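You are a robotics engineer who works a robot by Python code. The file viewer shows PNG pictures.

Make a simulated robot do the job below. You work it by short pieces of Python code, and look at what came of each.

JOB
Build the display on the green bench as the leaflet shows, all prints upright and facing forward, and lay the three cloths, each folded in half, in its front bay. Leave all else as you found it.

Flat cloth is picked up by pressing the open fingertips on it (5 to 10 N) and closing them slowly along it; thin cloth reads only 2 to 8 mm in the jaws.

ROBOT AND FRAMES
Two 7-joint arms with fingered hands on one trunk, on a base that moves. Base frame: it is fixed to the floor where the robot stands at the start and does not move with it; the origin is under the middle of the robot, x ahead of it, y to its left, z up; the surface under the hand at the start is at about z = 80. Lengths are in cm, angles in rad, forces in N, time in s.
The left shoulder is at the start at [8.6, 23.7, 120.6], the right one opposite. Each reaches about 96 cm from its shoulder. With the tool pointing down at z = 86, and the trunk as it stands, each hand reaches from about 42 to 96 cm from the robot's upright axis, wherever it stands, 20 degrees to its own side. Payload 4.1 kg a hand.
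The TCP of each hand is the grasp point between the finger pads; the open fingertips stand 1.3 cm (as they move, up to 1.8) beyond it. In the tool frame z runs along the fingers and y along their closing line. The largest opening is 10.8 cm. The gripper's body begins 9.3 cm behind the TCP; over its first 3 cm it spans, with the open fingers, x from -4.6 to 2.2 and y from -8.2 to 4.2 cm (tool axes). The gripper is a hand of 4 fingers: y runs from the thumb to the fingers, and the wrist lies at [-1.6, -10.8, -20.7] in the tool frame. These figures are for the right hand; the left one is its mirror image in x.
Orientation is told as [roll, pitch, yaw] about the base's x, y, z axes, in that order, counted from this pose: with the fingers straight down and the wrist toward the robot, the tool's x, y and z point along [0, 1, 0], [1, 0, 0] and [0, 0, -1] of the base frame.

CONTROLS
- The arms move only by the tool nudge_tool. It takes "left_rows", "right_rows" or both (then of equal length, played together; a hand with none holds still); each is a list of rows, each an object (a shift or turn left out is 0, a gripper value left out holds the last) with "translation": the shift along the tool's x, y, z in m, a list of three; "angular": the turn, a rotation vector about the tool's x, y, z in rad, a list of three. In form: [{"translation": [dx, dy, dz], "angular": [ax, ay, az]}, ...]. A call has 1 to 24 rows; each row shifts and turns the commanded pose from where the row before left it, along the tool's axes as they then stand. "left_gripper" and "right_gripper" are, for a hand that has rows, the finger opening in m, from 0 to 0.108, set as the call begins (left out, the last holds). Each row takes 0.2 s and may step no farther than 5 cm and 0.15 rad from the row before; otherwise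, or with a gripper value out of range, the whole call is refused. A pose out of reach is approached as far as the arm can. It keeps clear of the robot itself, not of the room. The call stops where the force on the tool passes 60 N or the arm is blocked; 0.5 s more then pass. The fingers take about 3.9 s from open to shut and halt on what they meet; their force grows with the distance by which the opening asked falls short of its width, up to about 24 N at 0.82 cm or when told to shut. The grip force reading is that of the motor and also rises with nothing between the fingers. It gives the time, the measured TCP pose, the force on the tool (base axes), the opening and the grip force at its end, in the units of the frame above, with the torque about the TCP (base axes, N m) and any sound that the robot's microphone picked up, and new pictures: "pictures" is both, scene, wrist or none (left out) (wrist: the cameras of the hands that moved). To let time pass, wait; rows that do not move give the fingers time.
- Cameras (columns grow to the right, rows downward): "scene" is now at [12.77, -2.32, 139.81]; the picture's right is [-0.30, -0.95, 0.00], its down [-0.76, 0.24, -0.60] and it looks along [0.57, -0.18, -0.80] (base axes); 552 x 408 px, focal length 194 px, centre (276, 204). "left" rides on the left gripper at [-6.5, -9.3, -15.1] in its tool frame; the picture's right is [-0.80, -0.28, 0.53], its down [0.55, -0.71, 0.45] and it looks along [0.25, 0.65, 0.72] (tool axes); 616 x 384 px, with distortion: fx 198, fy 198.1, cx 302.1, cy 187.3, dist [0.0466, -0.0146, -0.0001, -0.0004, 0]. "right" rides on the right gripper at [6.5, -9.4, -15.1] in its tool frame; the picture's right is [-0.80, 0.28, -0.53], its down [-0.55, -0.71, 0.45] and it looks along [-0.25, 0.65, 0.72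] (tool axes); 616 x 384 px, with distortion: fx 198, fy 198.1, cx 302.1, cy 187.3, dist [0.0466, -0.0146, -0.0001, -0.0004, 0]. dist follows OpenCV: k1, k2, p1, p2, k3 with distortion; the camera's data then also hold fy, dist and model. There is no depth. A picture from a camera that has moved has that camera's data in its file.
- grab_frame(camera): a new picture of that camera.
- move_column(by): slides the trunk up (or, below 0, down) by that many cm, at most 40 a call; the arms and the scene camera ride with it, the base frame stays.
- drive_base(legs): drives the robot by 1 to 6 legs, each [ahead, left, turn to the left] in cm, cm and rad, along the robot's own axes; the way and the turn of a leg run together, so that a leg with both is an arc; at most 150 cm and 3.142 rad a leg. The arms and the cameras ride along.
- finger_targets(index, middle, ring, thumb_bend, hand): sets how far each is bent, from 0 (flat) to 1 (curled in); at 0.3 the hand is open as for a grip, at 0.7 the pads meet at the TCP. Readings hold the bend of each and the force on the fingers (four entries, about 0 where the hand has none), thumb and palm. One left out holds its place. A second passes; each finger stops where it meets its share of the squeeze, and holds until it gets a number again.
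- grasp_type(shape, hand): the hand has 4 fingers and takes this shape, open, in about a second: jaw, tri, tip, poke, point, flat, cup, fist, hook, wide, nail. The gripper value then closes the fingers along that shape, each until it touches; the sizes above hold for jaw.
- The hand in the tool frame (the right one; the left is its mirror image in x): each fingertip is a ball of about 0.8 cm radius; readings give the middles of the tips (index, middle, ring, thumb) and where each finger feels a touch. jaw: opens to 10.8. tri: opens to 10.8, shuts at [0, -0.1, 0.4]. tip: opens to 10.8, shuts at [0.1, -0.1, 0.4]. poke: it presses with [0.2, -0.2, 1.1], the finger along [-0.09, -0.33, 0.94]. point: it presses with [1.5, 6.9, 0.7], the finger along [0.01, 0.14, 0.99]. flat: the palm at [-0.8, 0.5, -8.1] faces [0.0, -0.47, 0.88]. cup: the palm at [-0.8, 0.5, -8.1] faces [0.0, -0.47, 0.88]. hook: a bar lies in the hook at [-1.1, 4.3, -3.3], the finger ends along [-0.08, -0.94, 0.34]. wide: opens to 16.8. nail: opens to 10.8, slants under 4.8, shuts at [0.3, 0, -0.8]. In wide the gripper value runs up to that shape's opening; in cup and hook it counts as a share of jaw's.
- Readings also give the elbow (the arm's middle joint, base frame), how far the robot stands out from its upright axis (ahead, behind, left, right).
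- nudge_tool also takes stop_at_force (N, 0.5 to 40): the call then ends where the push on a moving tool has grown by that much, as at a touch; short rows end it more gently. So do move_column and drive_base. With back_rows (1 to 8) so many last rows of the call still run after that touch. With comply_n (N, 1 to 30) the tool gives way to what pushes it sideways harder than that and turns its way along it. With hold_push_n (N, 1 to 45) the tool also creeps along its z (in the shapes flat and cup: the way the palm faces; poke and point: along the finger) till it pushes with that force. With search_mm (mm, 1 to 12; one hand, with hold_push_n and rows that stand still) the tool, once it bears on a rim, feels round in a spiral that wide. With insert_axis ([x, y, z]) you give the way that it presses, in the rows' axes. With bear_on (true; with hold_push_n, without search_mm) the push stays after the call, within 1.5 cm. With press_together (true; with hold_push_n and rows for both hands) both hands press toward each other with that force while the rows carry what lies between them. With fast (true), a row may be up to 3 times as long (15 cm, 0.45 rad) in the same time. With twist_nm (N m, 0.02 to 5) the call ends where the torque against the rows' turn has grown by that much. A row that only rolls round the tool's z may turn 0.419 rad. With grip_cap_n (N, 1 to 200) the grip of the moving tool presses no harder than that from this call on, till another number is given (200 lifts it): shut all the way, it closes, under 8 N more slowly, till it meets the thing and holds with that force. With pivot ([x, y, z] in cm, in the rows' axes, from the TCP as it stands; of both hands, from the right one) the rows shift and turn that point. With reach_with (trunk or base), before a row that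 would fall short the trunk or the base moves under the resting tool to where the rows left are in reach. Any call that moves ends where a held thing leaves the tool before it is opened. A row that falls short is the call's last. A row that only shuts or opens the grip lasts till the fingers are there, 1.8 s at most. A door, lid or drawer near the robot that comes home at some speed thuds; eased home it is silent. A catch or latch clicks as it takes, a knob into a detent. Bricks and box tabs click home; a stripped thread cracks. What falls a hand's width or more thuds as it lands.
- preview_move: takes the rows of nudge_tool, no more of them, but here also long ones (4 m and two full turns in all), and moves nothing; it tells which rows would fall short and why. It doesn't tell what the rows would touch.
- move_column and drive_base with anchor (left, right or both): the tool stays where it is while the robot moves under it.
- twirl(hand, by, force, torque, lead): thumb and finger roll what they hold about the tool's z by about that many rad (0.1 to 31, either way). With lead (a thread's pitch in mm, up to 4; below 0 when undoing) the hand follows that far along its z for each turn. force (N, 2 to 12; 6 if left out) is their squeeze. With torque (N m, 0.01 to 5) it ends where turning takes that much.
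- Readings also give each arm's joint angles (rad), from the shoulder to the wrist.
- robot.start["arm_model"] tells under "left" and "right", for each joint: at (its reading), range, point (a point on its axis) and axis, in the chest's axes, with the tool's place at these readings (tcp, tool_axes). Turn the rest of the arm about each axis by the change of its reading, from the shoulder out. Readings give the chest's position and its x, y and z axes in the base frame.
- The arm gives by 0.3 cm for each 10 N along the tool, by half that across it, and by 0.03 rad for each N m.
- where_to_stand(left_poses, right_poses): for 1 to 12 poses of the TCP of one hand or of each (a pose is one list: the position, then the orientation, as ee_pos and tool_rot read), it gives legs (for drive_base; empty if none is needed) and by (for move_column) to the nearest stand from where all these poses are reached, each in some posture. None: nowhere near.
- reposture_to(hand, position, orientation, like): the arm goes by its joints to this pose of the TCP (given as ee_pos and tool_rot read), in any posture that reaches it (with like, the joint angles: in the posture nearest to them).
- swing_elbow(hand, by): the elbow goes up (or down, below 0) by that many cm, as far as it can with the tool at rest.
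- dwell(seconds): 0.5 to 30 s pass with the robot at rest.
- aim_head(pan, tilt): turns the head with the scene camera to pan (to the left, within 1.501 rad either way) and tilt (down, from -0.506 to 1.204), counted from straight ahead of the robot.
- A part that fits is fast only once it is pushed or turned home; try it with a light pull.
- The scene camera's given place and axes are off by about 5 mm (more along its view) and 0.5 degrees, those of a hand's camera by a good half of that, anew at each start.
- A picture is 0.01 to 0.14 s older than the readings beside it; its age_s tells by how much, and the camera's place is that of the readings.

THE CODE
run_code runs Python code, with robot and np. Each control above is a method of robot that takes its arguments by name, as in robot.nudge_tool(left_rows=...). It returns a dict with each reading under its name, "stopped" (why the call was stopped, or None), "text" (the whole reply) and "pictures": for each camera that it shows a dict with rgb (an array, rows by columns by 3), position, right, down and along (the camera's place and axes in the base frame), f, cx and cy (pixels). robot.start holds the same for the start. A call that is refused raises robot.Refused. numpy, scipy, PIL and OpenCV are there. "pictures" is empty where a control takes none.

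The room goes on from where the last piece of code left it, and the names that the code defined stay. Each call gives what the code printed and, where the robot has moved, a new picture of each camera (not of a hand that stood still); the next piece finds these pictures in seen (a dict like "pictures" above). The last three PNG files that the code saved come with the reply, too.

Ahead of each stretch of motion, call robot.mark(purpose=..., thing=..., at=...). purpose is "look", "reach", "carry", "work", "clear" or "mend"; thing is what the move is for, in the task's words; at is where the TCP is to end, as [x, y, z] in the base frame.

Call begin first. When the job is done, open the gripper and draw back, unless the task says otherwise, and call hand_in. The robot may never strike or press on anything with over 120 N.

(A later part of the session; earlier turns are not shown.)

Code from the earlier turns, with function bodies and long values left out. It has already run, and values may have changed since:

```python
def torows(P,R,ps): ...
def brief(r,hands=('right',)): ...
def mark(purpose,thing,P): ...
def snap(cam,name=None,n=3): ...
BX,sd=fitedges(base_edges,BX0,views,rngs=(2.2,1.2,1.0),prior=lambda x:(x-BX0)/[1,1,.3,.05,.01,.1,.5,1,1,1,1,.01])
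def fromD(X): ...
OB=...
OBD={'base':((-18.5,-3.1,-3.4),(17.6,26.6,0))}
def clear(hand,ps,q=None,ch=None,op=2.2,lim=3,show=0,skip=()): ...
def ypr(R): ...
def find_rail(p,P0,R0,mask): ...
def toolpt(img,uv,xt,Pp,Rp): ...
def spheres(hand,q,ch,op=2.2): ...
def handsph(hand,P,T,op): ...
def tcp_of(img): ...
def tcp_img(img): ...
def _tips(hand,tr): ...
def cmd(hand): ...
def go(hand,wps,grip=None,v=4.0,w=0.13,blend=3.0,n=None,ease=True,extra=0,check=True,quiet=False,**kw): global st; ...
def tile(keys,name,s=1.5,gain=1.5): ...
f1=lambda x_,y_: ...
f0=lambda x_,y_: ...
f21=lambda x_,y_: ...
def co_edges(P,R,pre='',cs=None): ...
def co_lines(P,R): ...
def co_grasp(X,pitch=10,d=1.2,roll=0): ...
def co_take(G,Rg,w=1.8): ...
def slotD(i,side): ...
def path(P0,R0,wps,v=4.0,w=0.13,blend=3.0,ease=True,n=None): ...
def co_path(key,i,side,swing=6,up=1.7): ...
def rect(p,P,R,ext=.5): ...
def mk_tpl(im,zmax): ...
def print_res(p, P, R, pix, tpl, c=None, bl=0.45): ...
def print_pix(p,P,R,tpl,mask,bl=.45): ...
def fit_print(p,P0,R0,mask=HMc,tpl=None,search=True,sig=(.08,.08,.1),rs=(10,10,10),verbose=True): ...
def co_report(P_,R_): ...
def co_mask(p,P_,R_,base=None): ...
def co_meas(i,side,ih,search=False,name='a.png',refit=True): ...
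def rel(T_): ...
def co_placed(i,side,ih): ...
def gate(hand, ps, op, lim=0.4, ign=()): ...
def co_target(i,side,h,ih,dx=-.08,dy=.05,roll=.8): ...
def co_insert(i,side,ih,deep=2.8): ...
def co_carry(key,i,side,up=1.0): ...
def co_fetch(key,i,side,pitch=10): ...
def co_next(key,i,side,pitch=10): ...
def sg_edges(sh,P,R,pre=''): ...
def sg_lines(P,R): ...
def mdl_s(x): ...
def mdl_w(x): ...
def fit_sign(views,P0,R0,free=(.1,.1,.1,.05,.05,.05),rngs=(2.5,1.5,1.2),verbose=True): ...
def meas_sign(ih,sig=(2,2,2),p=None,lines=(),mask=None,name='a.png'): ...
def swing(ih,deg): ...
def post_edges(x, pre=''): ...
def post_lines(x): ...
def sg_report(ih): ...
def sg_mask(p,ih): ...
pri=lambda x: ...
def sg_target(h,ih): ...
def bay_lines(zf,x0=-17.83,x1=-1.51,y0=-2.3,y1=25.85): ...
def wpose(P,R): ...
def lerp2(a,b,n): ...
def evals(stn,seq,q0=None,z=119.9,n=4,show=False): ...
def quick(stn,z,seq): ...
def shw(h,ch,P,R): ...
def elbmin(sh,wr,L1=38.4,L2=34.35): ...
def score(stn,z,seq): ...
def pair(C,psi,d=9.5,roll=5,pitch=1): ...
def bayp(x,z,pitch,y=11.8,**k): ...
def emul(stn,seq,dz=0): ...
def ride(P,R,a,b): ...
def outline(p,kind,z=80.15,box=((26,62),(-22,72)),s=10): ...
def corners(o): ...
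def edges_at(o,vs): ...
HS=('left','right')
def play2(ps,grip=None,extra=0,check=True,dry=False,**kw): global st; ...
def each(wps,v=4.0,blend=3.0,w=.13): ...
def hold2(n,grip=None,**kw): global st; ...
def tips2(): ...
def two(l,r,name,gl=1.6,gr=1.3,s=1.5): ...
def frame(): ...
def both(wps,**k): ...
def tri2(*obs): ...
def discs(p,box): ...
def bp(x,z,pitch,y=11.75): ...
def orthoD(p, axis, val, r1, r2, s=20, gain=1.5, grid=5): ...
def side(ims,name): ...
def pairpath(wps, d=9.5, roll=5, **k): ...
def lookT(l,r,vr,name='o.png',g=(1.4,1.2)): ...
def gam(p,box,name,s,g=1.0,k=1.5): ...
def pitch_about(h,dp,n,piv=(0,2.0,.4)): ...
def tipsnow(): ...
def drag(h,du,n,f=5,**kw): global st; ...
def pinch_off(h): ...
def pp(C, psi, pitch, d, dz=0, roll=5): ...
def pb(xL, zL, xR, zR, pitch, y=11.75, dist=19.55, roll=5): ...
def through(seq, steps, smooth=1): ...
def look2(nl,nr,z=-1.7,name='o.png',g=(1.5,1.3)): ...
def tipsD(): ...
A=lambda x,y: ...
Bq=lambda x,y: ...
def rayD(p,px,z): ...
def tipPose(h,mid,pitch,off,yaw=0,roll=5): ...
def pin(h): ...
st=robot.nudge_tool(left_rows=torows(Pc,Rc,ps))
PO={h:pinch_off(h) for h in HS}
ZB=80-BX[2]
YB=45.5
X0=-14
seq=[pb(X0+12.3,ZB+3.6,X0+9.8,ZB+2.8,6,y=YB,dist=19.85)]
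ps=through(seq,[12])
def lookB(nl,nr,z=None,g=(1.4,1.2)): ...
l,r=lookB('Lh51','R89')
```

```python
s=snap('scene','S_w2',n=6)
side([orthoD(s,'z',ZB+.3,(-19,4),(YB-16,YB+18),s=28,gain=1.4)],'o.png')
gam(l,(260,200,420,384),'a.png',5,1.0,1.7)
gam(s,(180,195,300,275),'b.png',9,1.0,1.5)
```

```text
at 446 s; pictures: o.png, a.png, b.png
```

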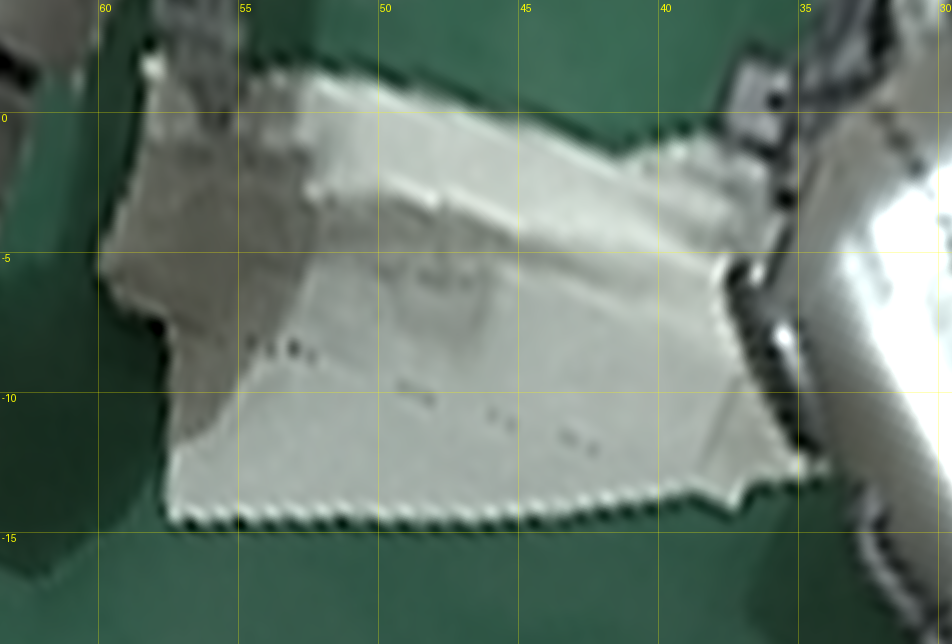

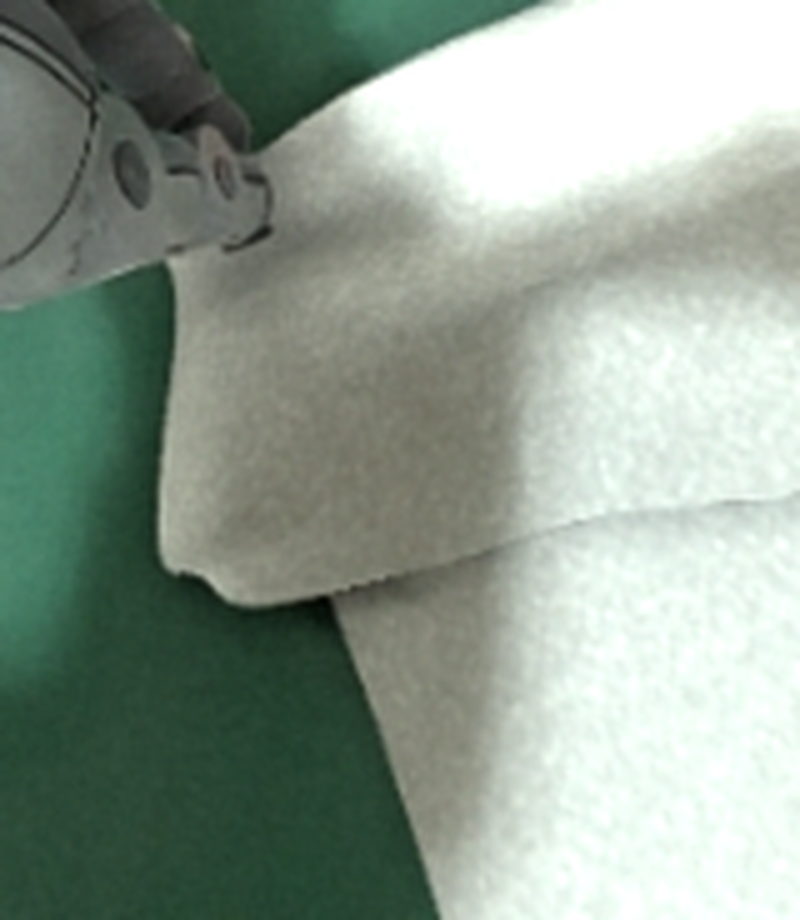

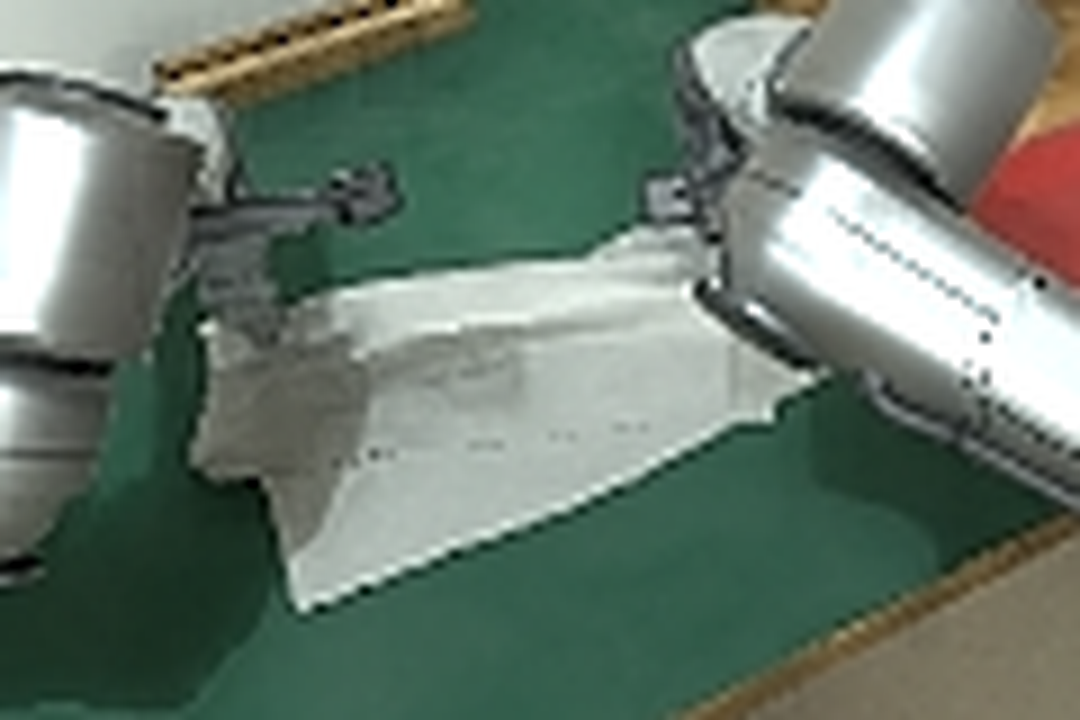

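```python
Pc,Rc=cmd('left'); print(pin('left'))
w1=tipPose('left',(-4.0,55.5,ZB+3.4),5,PO['left'],yaw=-1.5); w2=tipPose('left',(-5.8,55.45,ZB+2.1),3,PO['left'])
ps=path(Pc,Rc,[w1,w2],n=7,blend=1.2)
st=robot.nudge_tool(left_rows=torows(Pc,Rc,ps)); brief(st,HS); tipsD()
l,r=lookB('Lh52','R90',z=ZB+1)
s=snap('scene','S_w3',n=6); gam(s,(180,195,300,275),'b.png',9,1.0,1.5)
```

```text
[-1.72 55.41  0.2 ]
t 448.1 stopped: None | base [-8.73, 19.02, -0.774]
left P [49.82  5.33 82.55] z_t [ 0.04 -0.09 -0.99] y_t [ 1.   -0.08  0.05] F [ 0.7 -0.8  0.9] M [ 0.13  0.17 -0.21] w 0.0 gf 15.2
   q [1.3, 0.937, -1.857, 2.056, 0.431, -1.239, 2.213] elb [ 41.  40. 118.] ff [0.0, 0.0, 0.1, 0.0, 0.0, 0.1]
right P [ 48.32 -14.75  82.92] z_t [ 0.12  0.07 -0.99] y_t [ 0.98 -0.14  0.11] F [-1.  -0.1  1. ] M [ 0.18 -0.08  0.03] w 0.59 gf 15.2
   q [0.67, 0.302, -0.75, 1.66, 0.272, -1.243, 0.754] elb [  4. -27.  92.] ff [0.0, 0.0, 0.0, 0.1, 0.0, 0.0]
  > left joints allow a turn about the tool's z of: [6.283, -1.396]
left index [-5.19 55.37 -1.18] thumb [-6.43 55.53 -1.29]
right index [-3.52 35.46 -0.56] thumb [-4.9  35.87 -0.47]
at 448 s; pictures: scene, left, o.png, two.png, b.png
```

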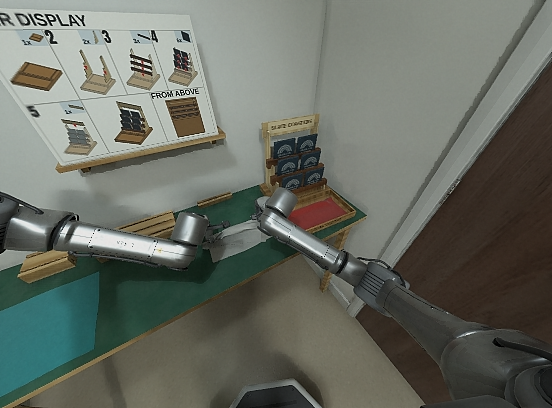

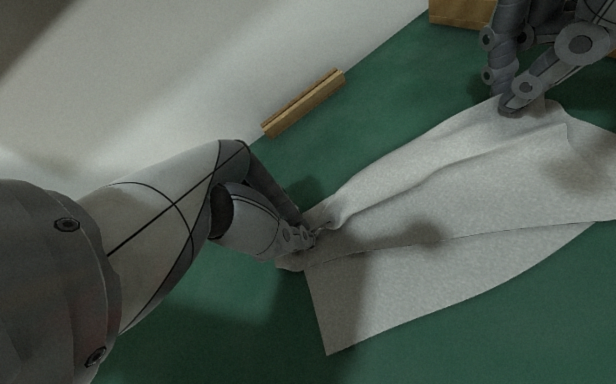

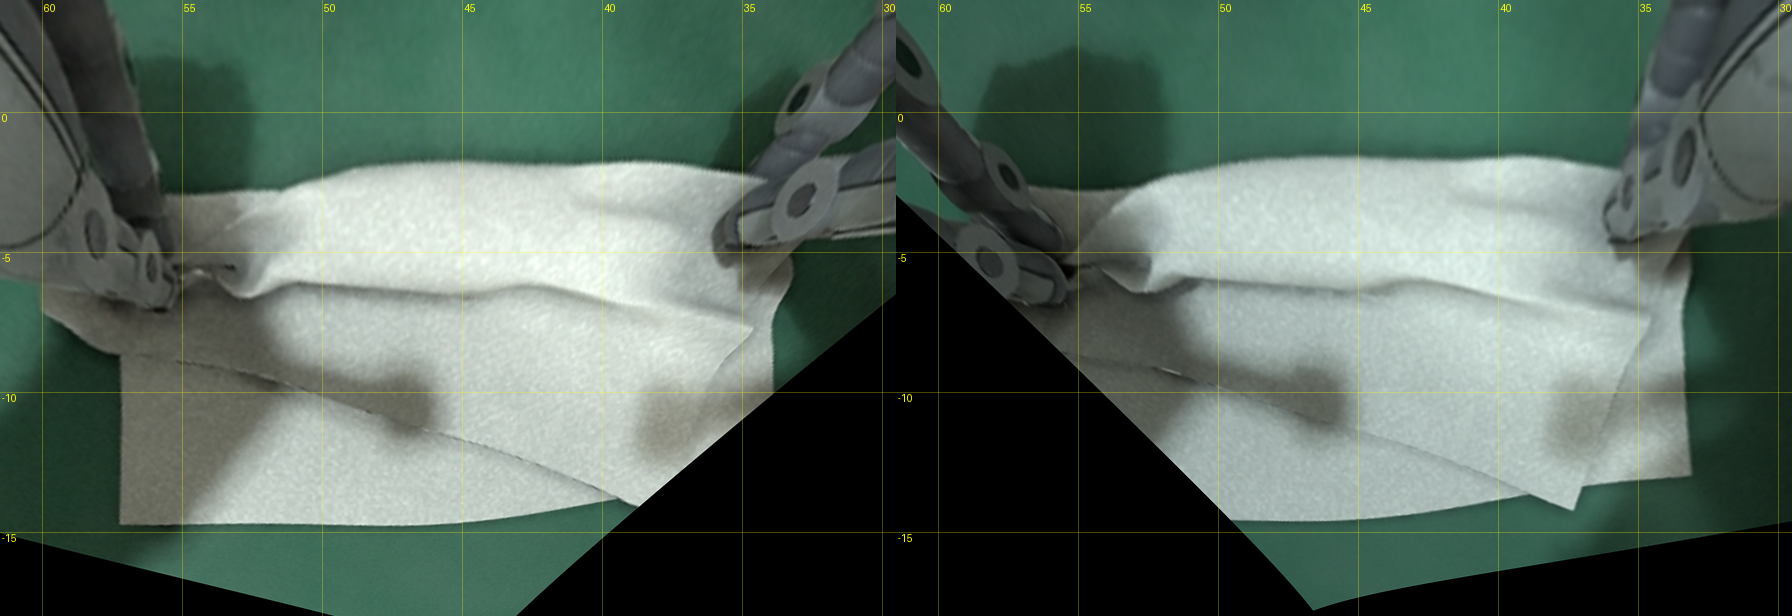

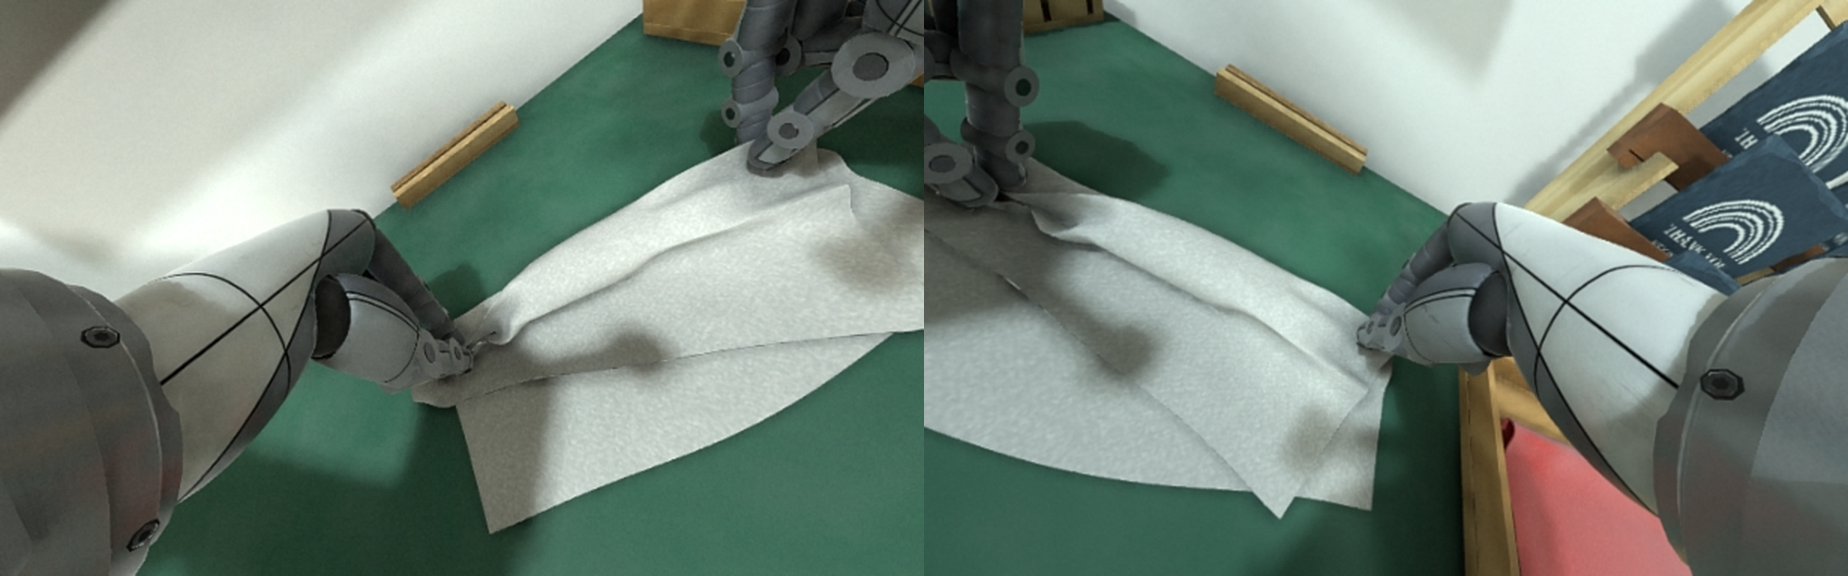

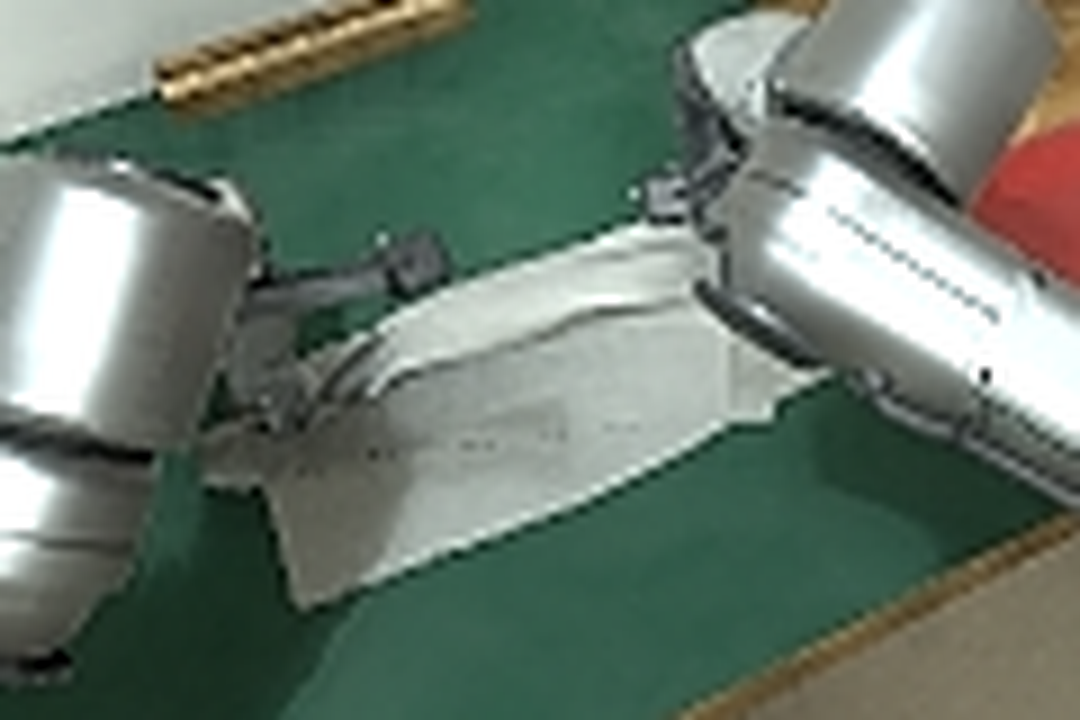

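```python
gam(l,(260,190,380,290),'a.png',9,0.9,2.0)
gam(r,(0,90,140,210),'b.png',8,0.9,1.7)
```

```text
at 448 s; pictures: a.png, b.png
```

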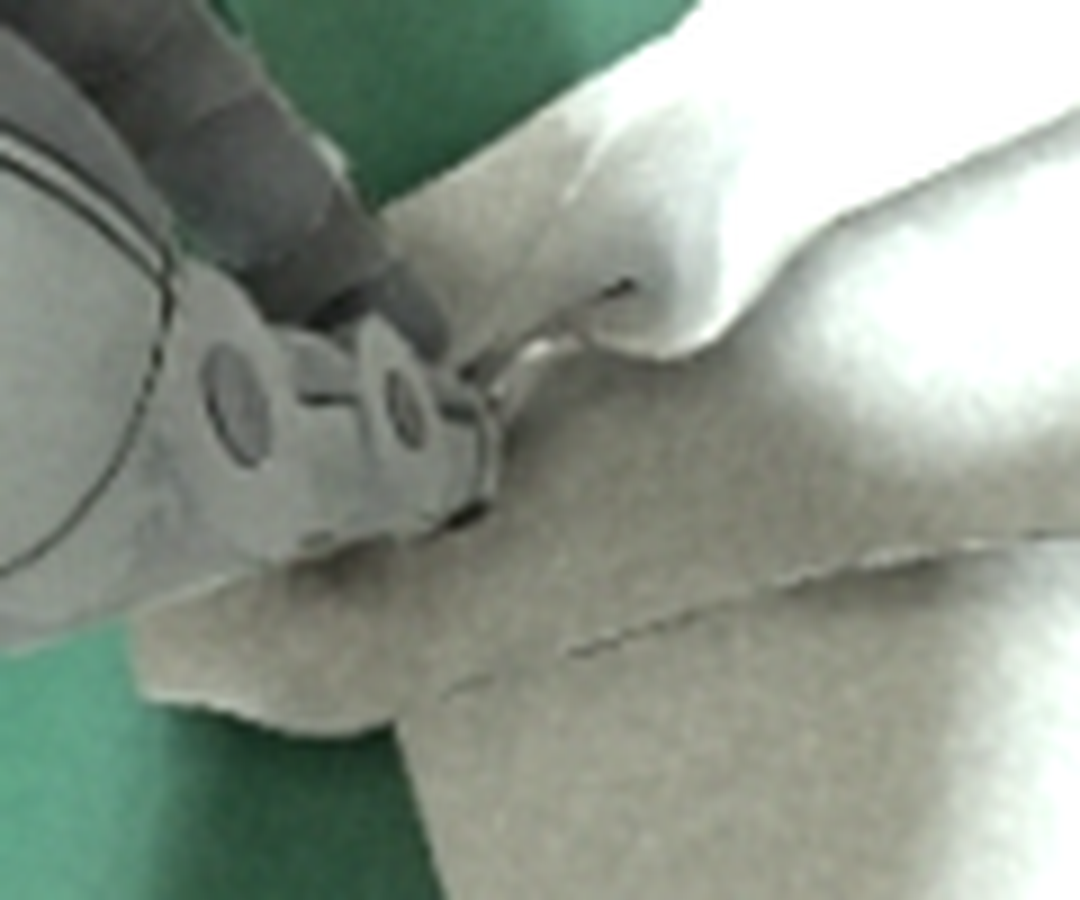

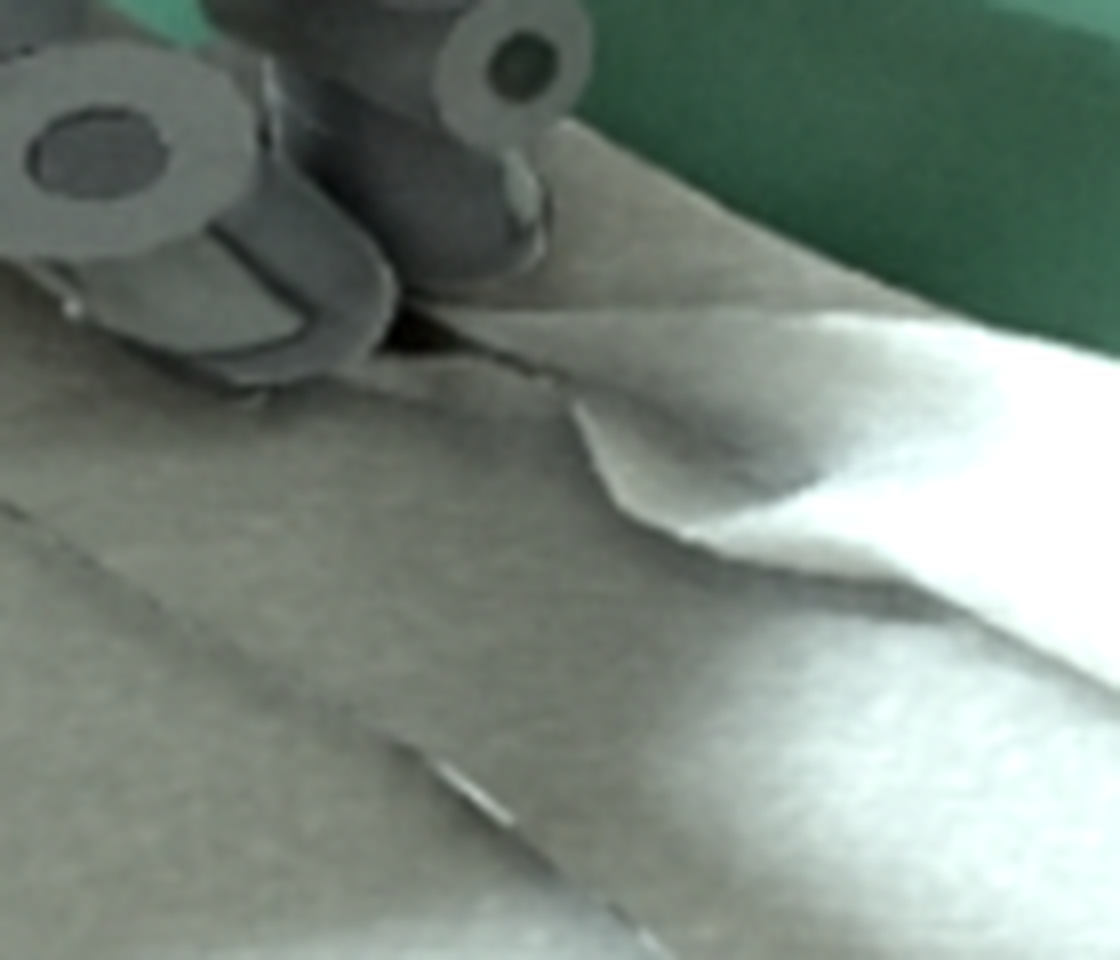

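```python
IDX=(0.03,1.8,0.40)
Pc,Rc=cmd('left')
st=robot.nudge_tool(left_rows=[{'translation':[0,0,0]}]*3,left_gripper=0.02); brief(st,('left',))
w1=tipPose('left',(-4.4,55.7,ZB+3.3),1,IDX); w2=tipPose('left',(-7.0,58.3,ZB+2.9),-6,IDX)
ps=path(Pc,Rc,[w1,w2],n=5,blend=1.0)
mark('mend','white cloth',w2[0])
st=robot.nudge_tool(left_rows=torows(Pc,Rc,ps)); brief(st,HS); tipsD(); print(st['left_fingertips'])
l,r=lookB('Lh53','R91',z=ZB+.6)
gam(l,(250,170,400,310),'a.png',7,0.9,1.8)
```

```text
t 449.9 stopped: None | base [-8.73, 19.02, -0.774]
left P [49.8   5.3  82.55] z_t [ 0.04 -0.09 -0.99] y_t [ 1.   -0.08  0.05] F [ 0.6 -0.6  0.8] M [ 0.17  0.13 -0.22] w 2.15 gf 0.0
   q [1.3, 0.937, -1.857, 2.056, 0.433, -1.239, 2.213] elb [ 41.  40. 118.] ff [0.0, 0.0, 0.0, 0.1, 0.1, 0.0]
  > left_mean force: [0.36, -0.79, 0.82]
  > right_mean force: [-1.03, 0.32, 0.89]
  > left joints allow a turn about the tool's z of: [6.283, -1.396]
t 451.4 stopped: None | base [-8.73, 19.02, -0.774]
left P [46.81  8.22 83.46] z_t [-0.11 -0.08 -0.99] y_t [ 0.99 -0.08 -0.11] F [-0.  -1.6  1.4] M [ 0.41 -0.06  0.02] w 2.15 gf 0.2
   q [1.333, 1.033, -1.852, 2.157, 0.595, -1.168, 2.154] elb [ 40.  43. 120.] ff [0.1, 0.0, 0.0, 0.0, 0.0, 0.0]
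right P [ 48.36 -14.69  82.9 ] z_t [ 0.12  0.07 -0.99] y_t [ 0.98 -0.14  0.11] F [-0.5 -0.2 -0.2] M [ 0.21 -0.18  0.06] w 0.59 gf 14.7
   q [0.67, 0.3, -0.75, 1.658, 0.272, -1.241, 0.754] elb [  4. -27.  92.] ff [0.0, 0.1, 0.0, 0.0, 0.1, 0.0]
  > left joints allow a turn about the tool's z of: [6.283, -1.396]
left index [-7.16 58.19 -0.48] thumb [-10.76  58.36  -0.  ]
right index [-3.48 35.52 -0.58] thumb [-4.86 35.93 -0.49]
[[-0.07, 1.72, 0.41], [0.91, -0.33, -5.13], [2.57, -0.82, -6.02], [0.09, -1.91, 0.3]]
at 451 s; pictures: scene, left, o.png, two.png, a.png
```

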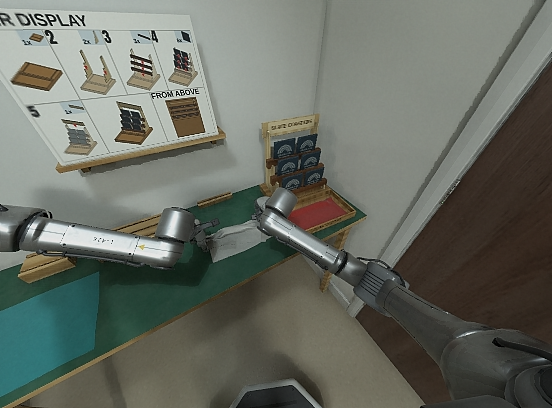

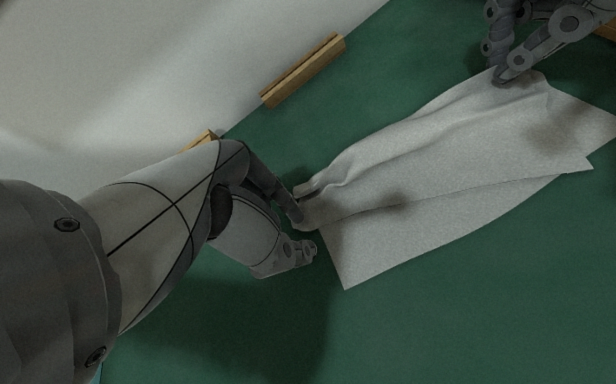

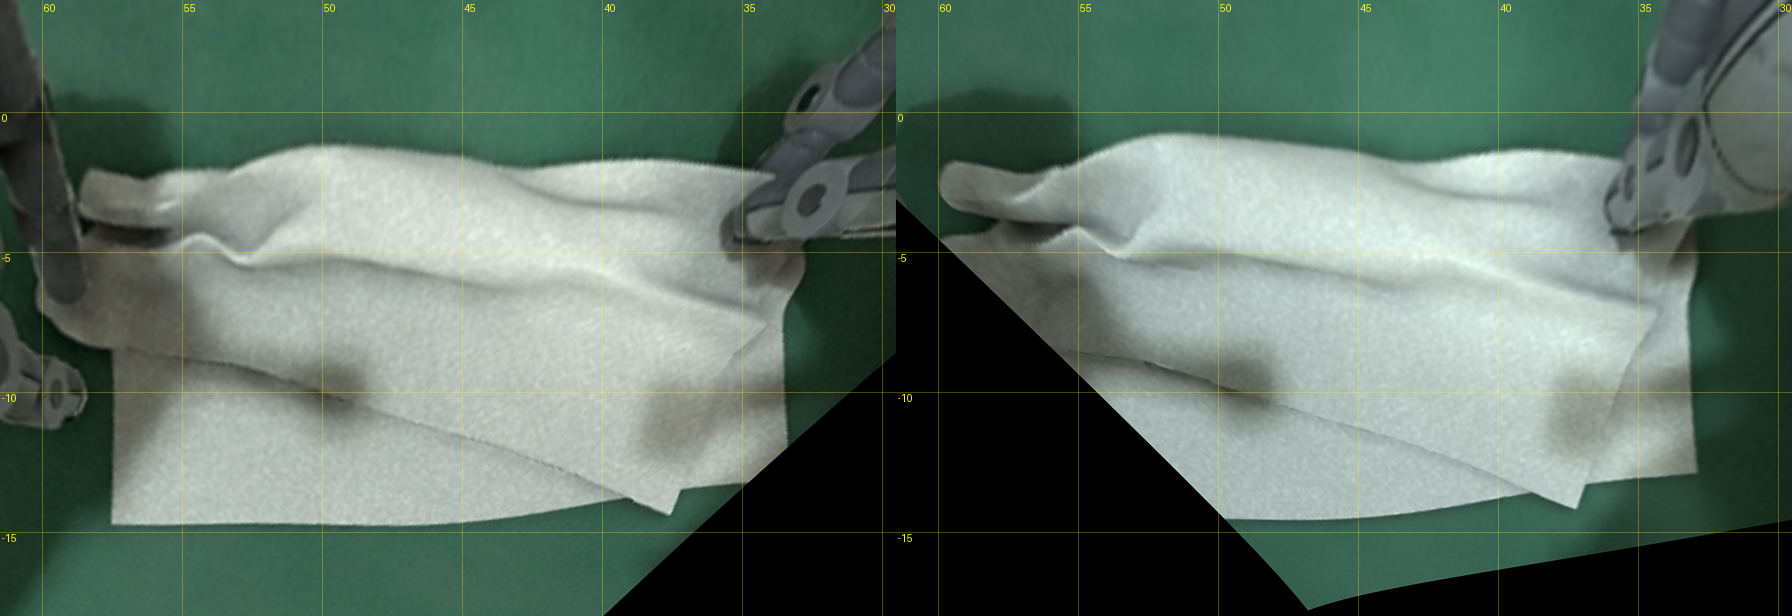

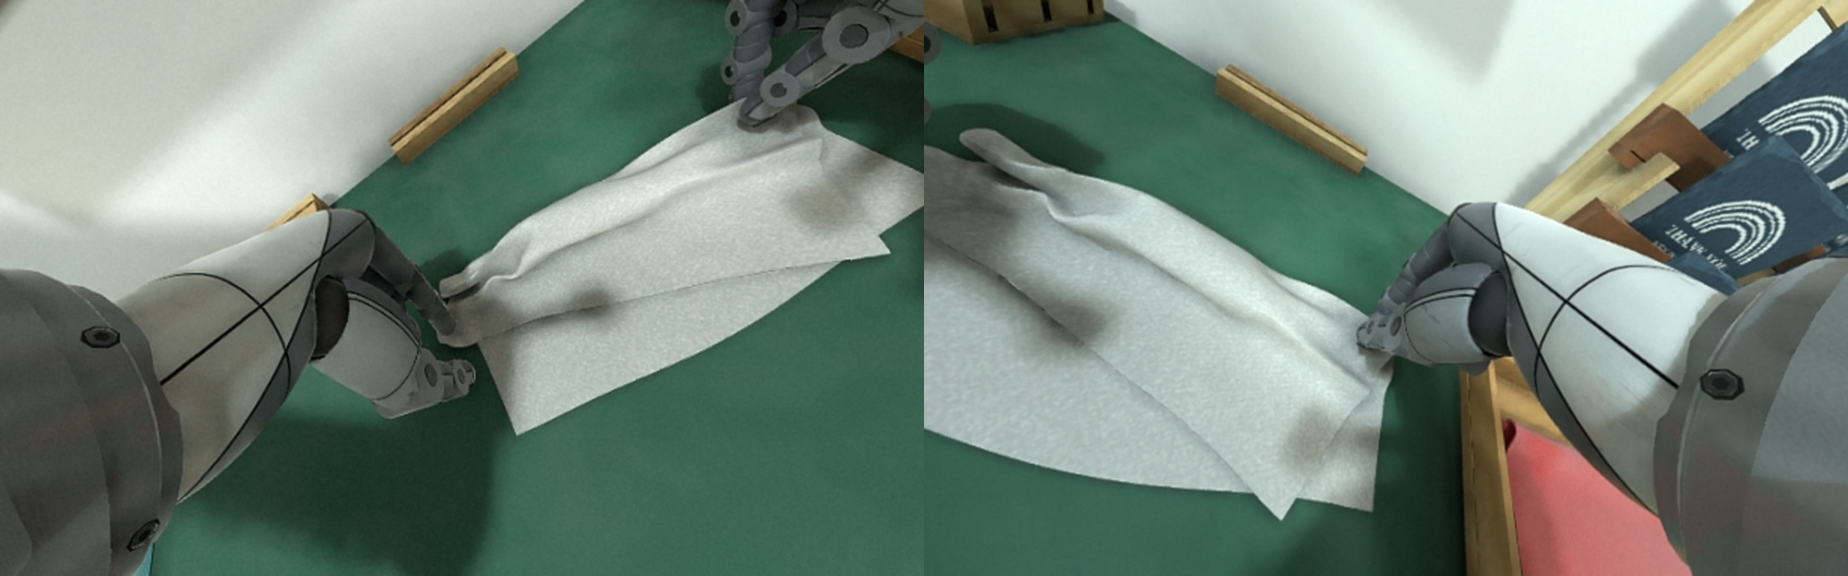

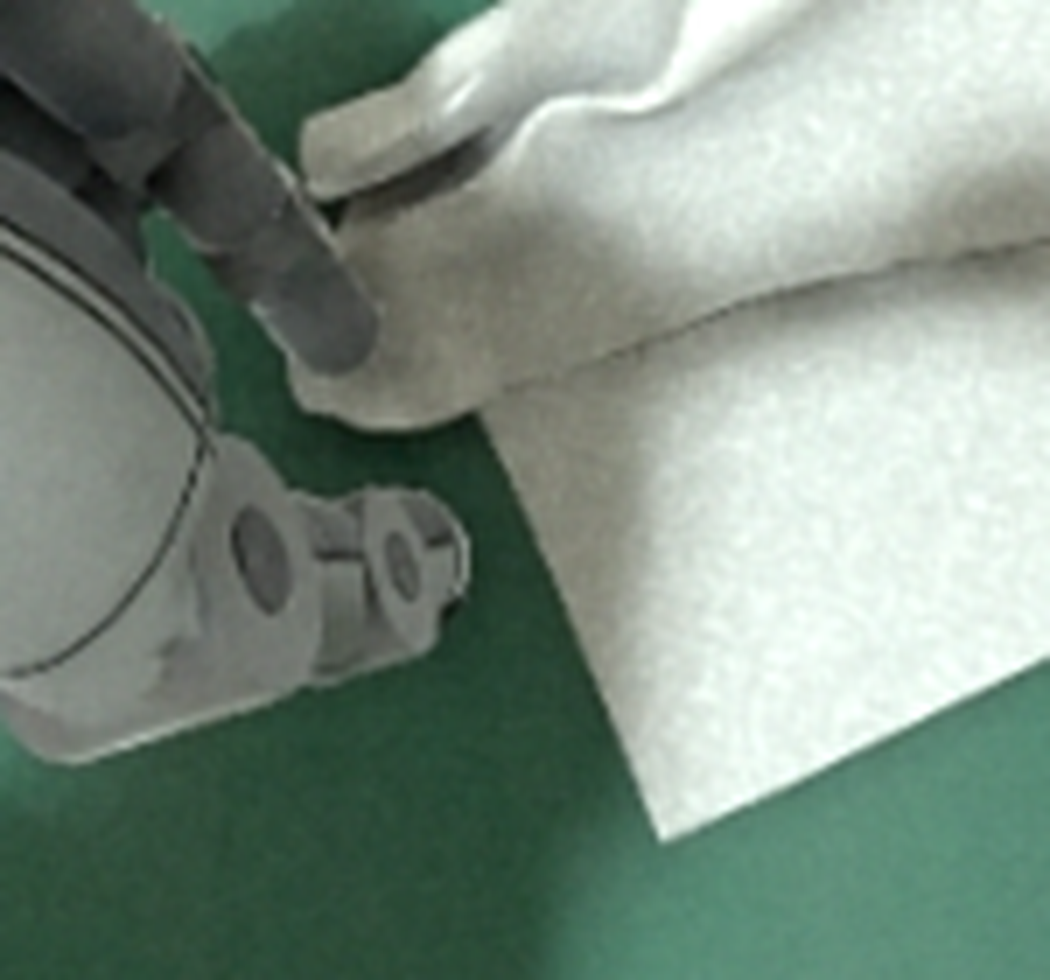

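```python
IDX=st['left_fingertips'][0]
Pc,Rc=cmd('left'); w2=tipPose('left',(-6.9,58.45,ZB+0.95),-6,IDX)
ps=path(Pc,Rc,[w2],n=4)
st=robot.nudge_tool(left_rows=torows(Pc,Rc,ps)); brief(st,('left',)); tipsD(); print(ZB)
l,r=lookB('Lh54','R92',z=ZB+.6)
gam(l,(250,170,400,310),'a.png',7,0.9,1.8)
```

```text
t 452.6 stopped: None | base [-8.73, 19.02, -0.774]
left P [47.06  8.38 81.57] z_t [-0.11 -0.08 -0.99] y_t [ 0.99 -0.08 -0.11] F [-0.9 -1.9  2.3] M [ 0.15 -0.07  0.01] w 2.15 gf 0.1
   q [1.295, 1.016, -1.854, 2.121, 0.559, -1.15, 2.155] elb [ 40.  43. 119.] ff [0.0, 0.0, 0.1, 0.1, 0.0, 0.0]
  > left joints allow a turn about the tool's z of: [6.283, -1.396]
left index [-6.98 58.5  -2.36] thumb [-10.52  58.55  -1.89]
right index [-3.49 35.52 -0.57] thumb [-4.87 35.93 -0.48]
-3.3610645969811372
at 453 s; pictures: scene, left, o.png, two.png, a.png
```

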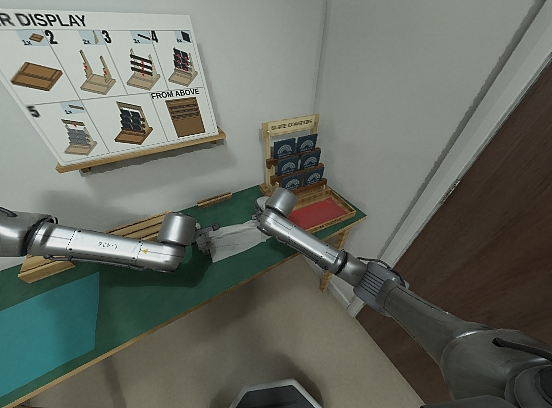

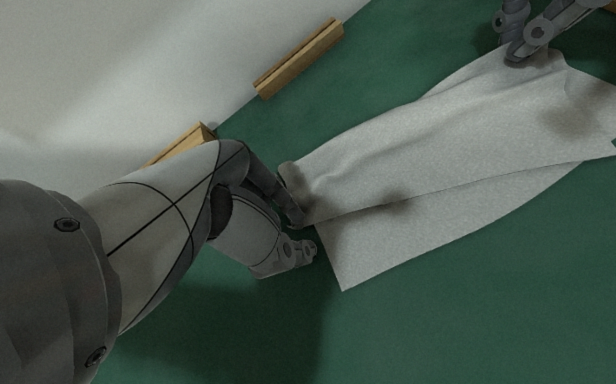

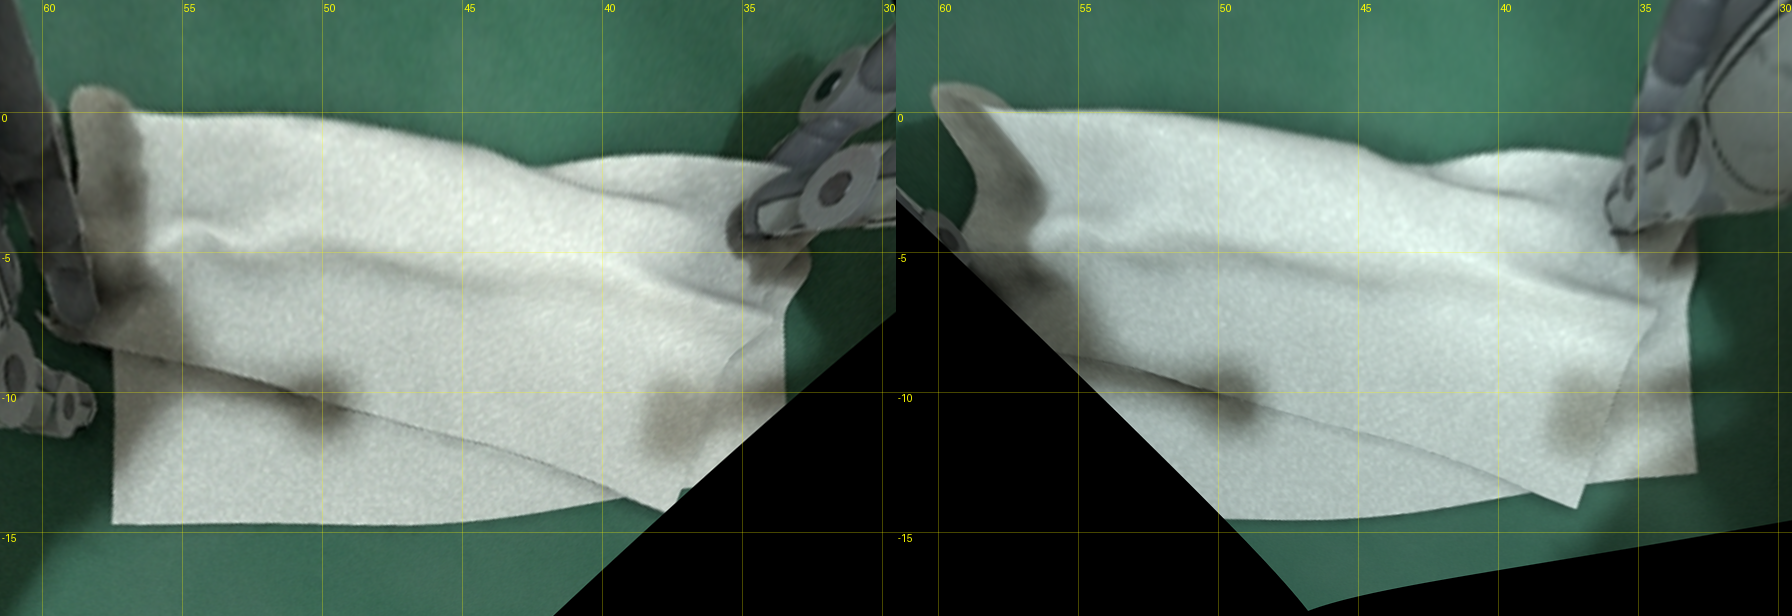

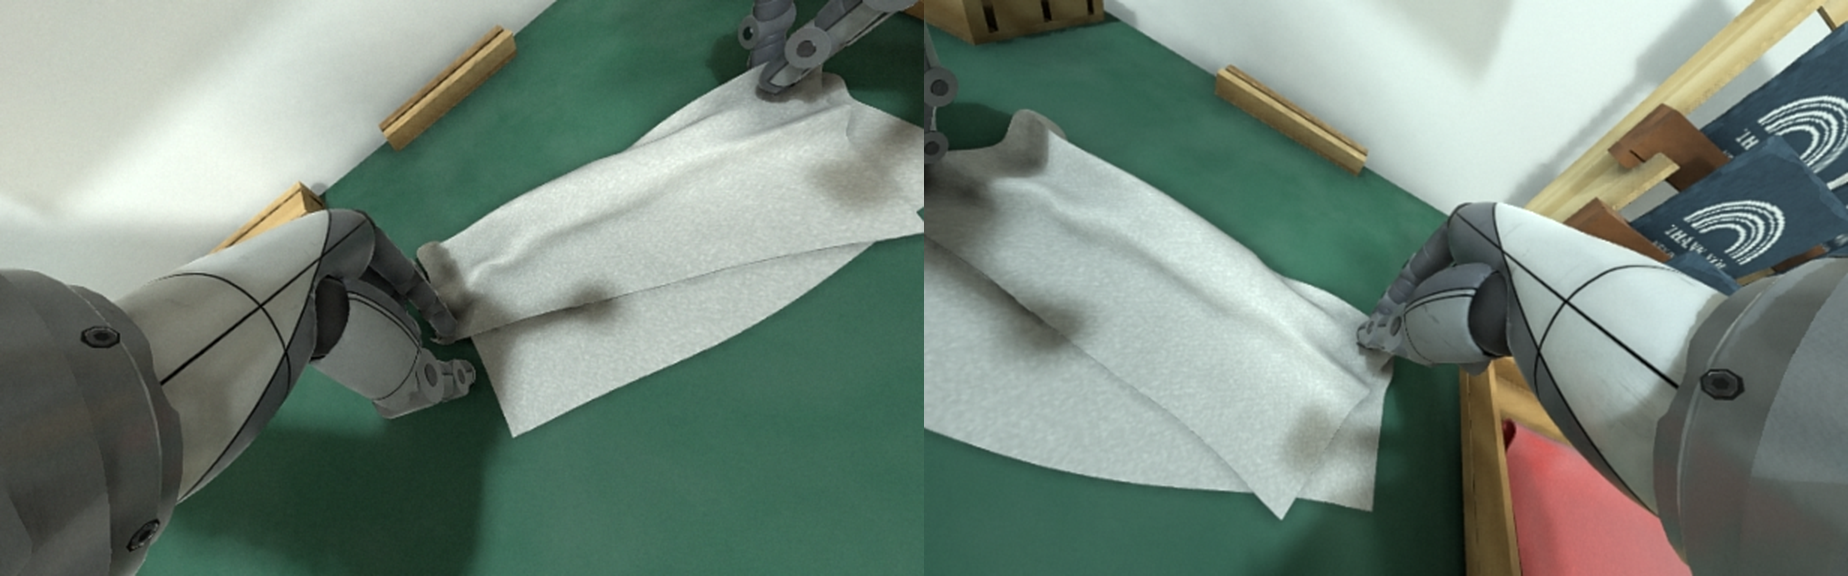

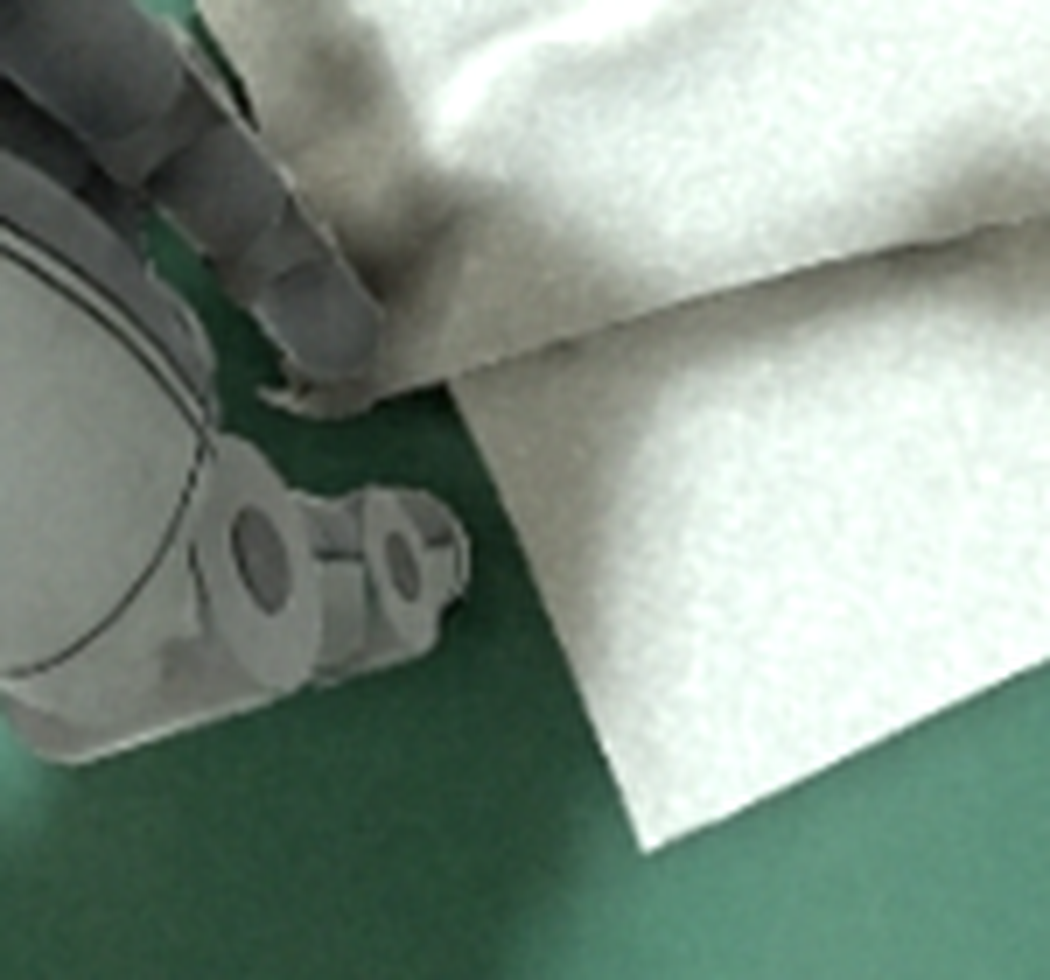

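```python
Pc,Rc=cmd('left'); w1=tipPose('left',(-7.3,58.45,ZB+0.85),-6,IDX); w2=tipPose('left',(-12.9,58.35,ZB+0.85),-6,IDX)
ps=path(Pc,Rc,[w1,w2],n=10,blend=.3)
mark('mend','white cloth',w2[0])
st=robot.nudge_tool(left_rows=torows(Pc,Rc,ps)); brief(st,('left',)); tipsD()
l,r=lookB('Lh55','R93',z=ZB+.8)
gam(l,(230,110,400,290),'a.png',6,0.9,1.5)
```

```text
t 455.1 stopped: None | base [-8.73, 19.02, -0.774]
left P [41.11  8.81 81.55] z_t [-0.11 -0.08 -0.99] y_t [ 0.99 -0.08 -0.11] F [ 3.9 -0.4  1. ] M [ 0.18  0.35 -0.05] w 2.07 gf 0.0
   q [1.258, 1.002, -1.873, 2.269, 0.478, -1.288, 2.265] elb [ 40.  43. 118.] ff [0.1, 0.1, 0.0, 0.1, 0.0, 0.0]
  > left joints allow a turn about the tool's z of: [6.283, -1.047]
left index [-12.71  58.4   -2.37] thumb [-16.4   58.52  -1.96]
right index [-3.48 35.53 -0.58] thumb [-4.87 35.94 -0.49]
at 455 s; pictures: scene, left, o.png, two.png, a.png
```

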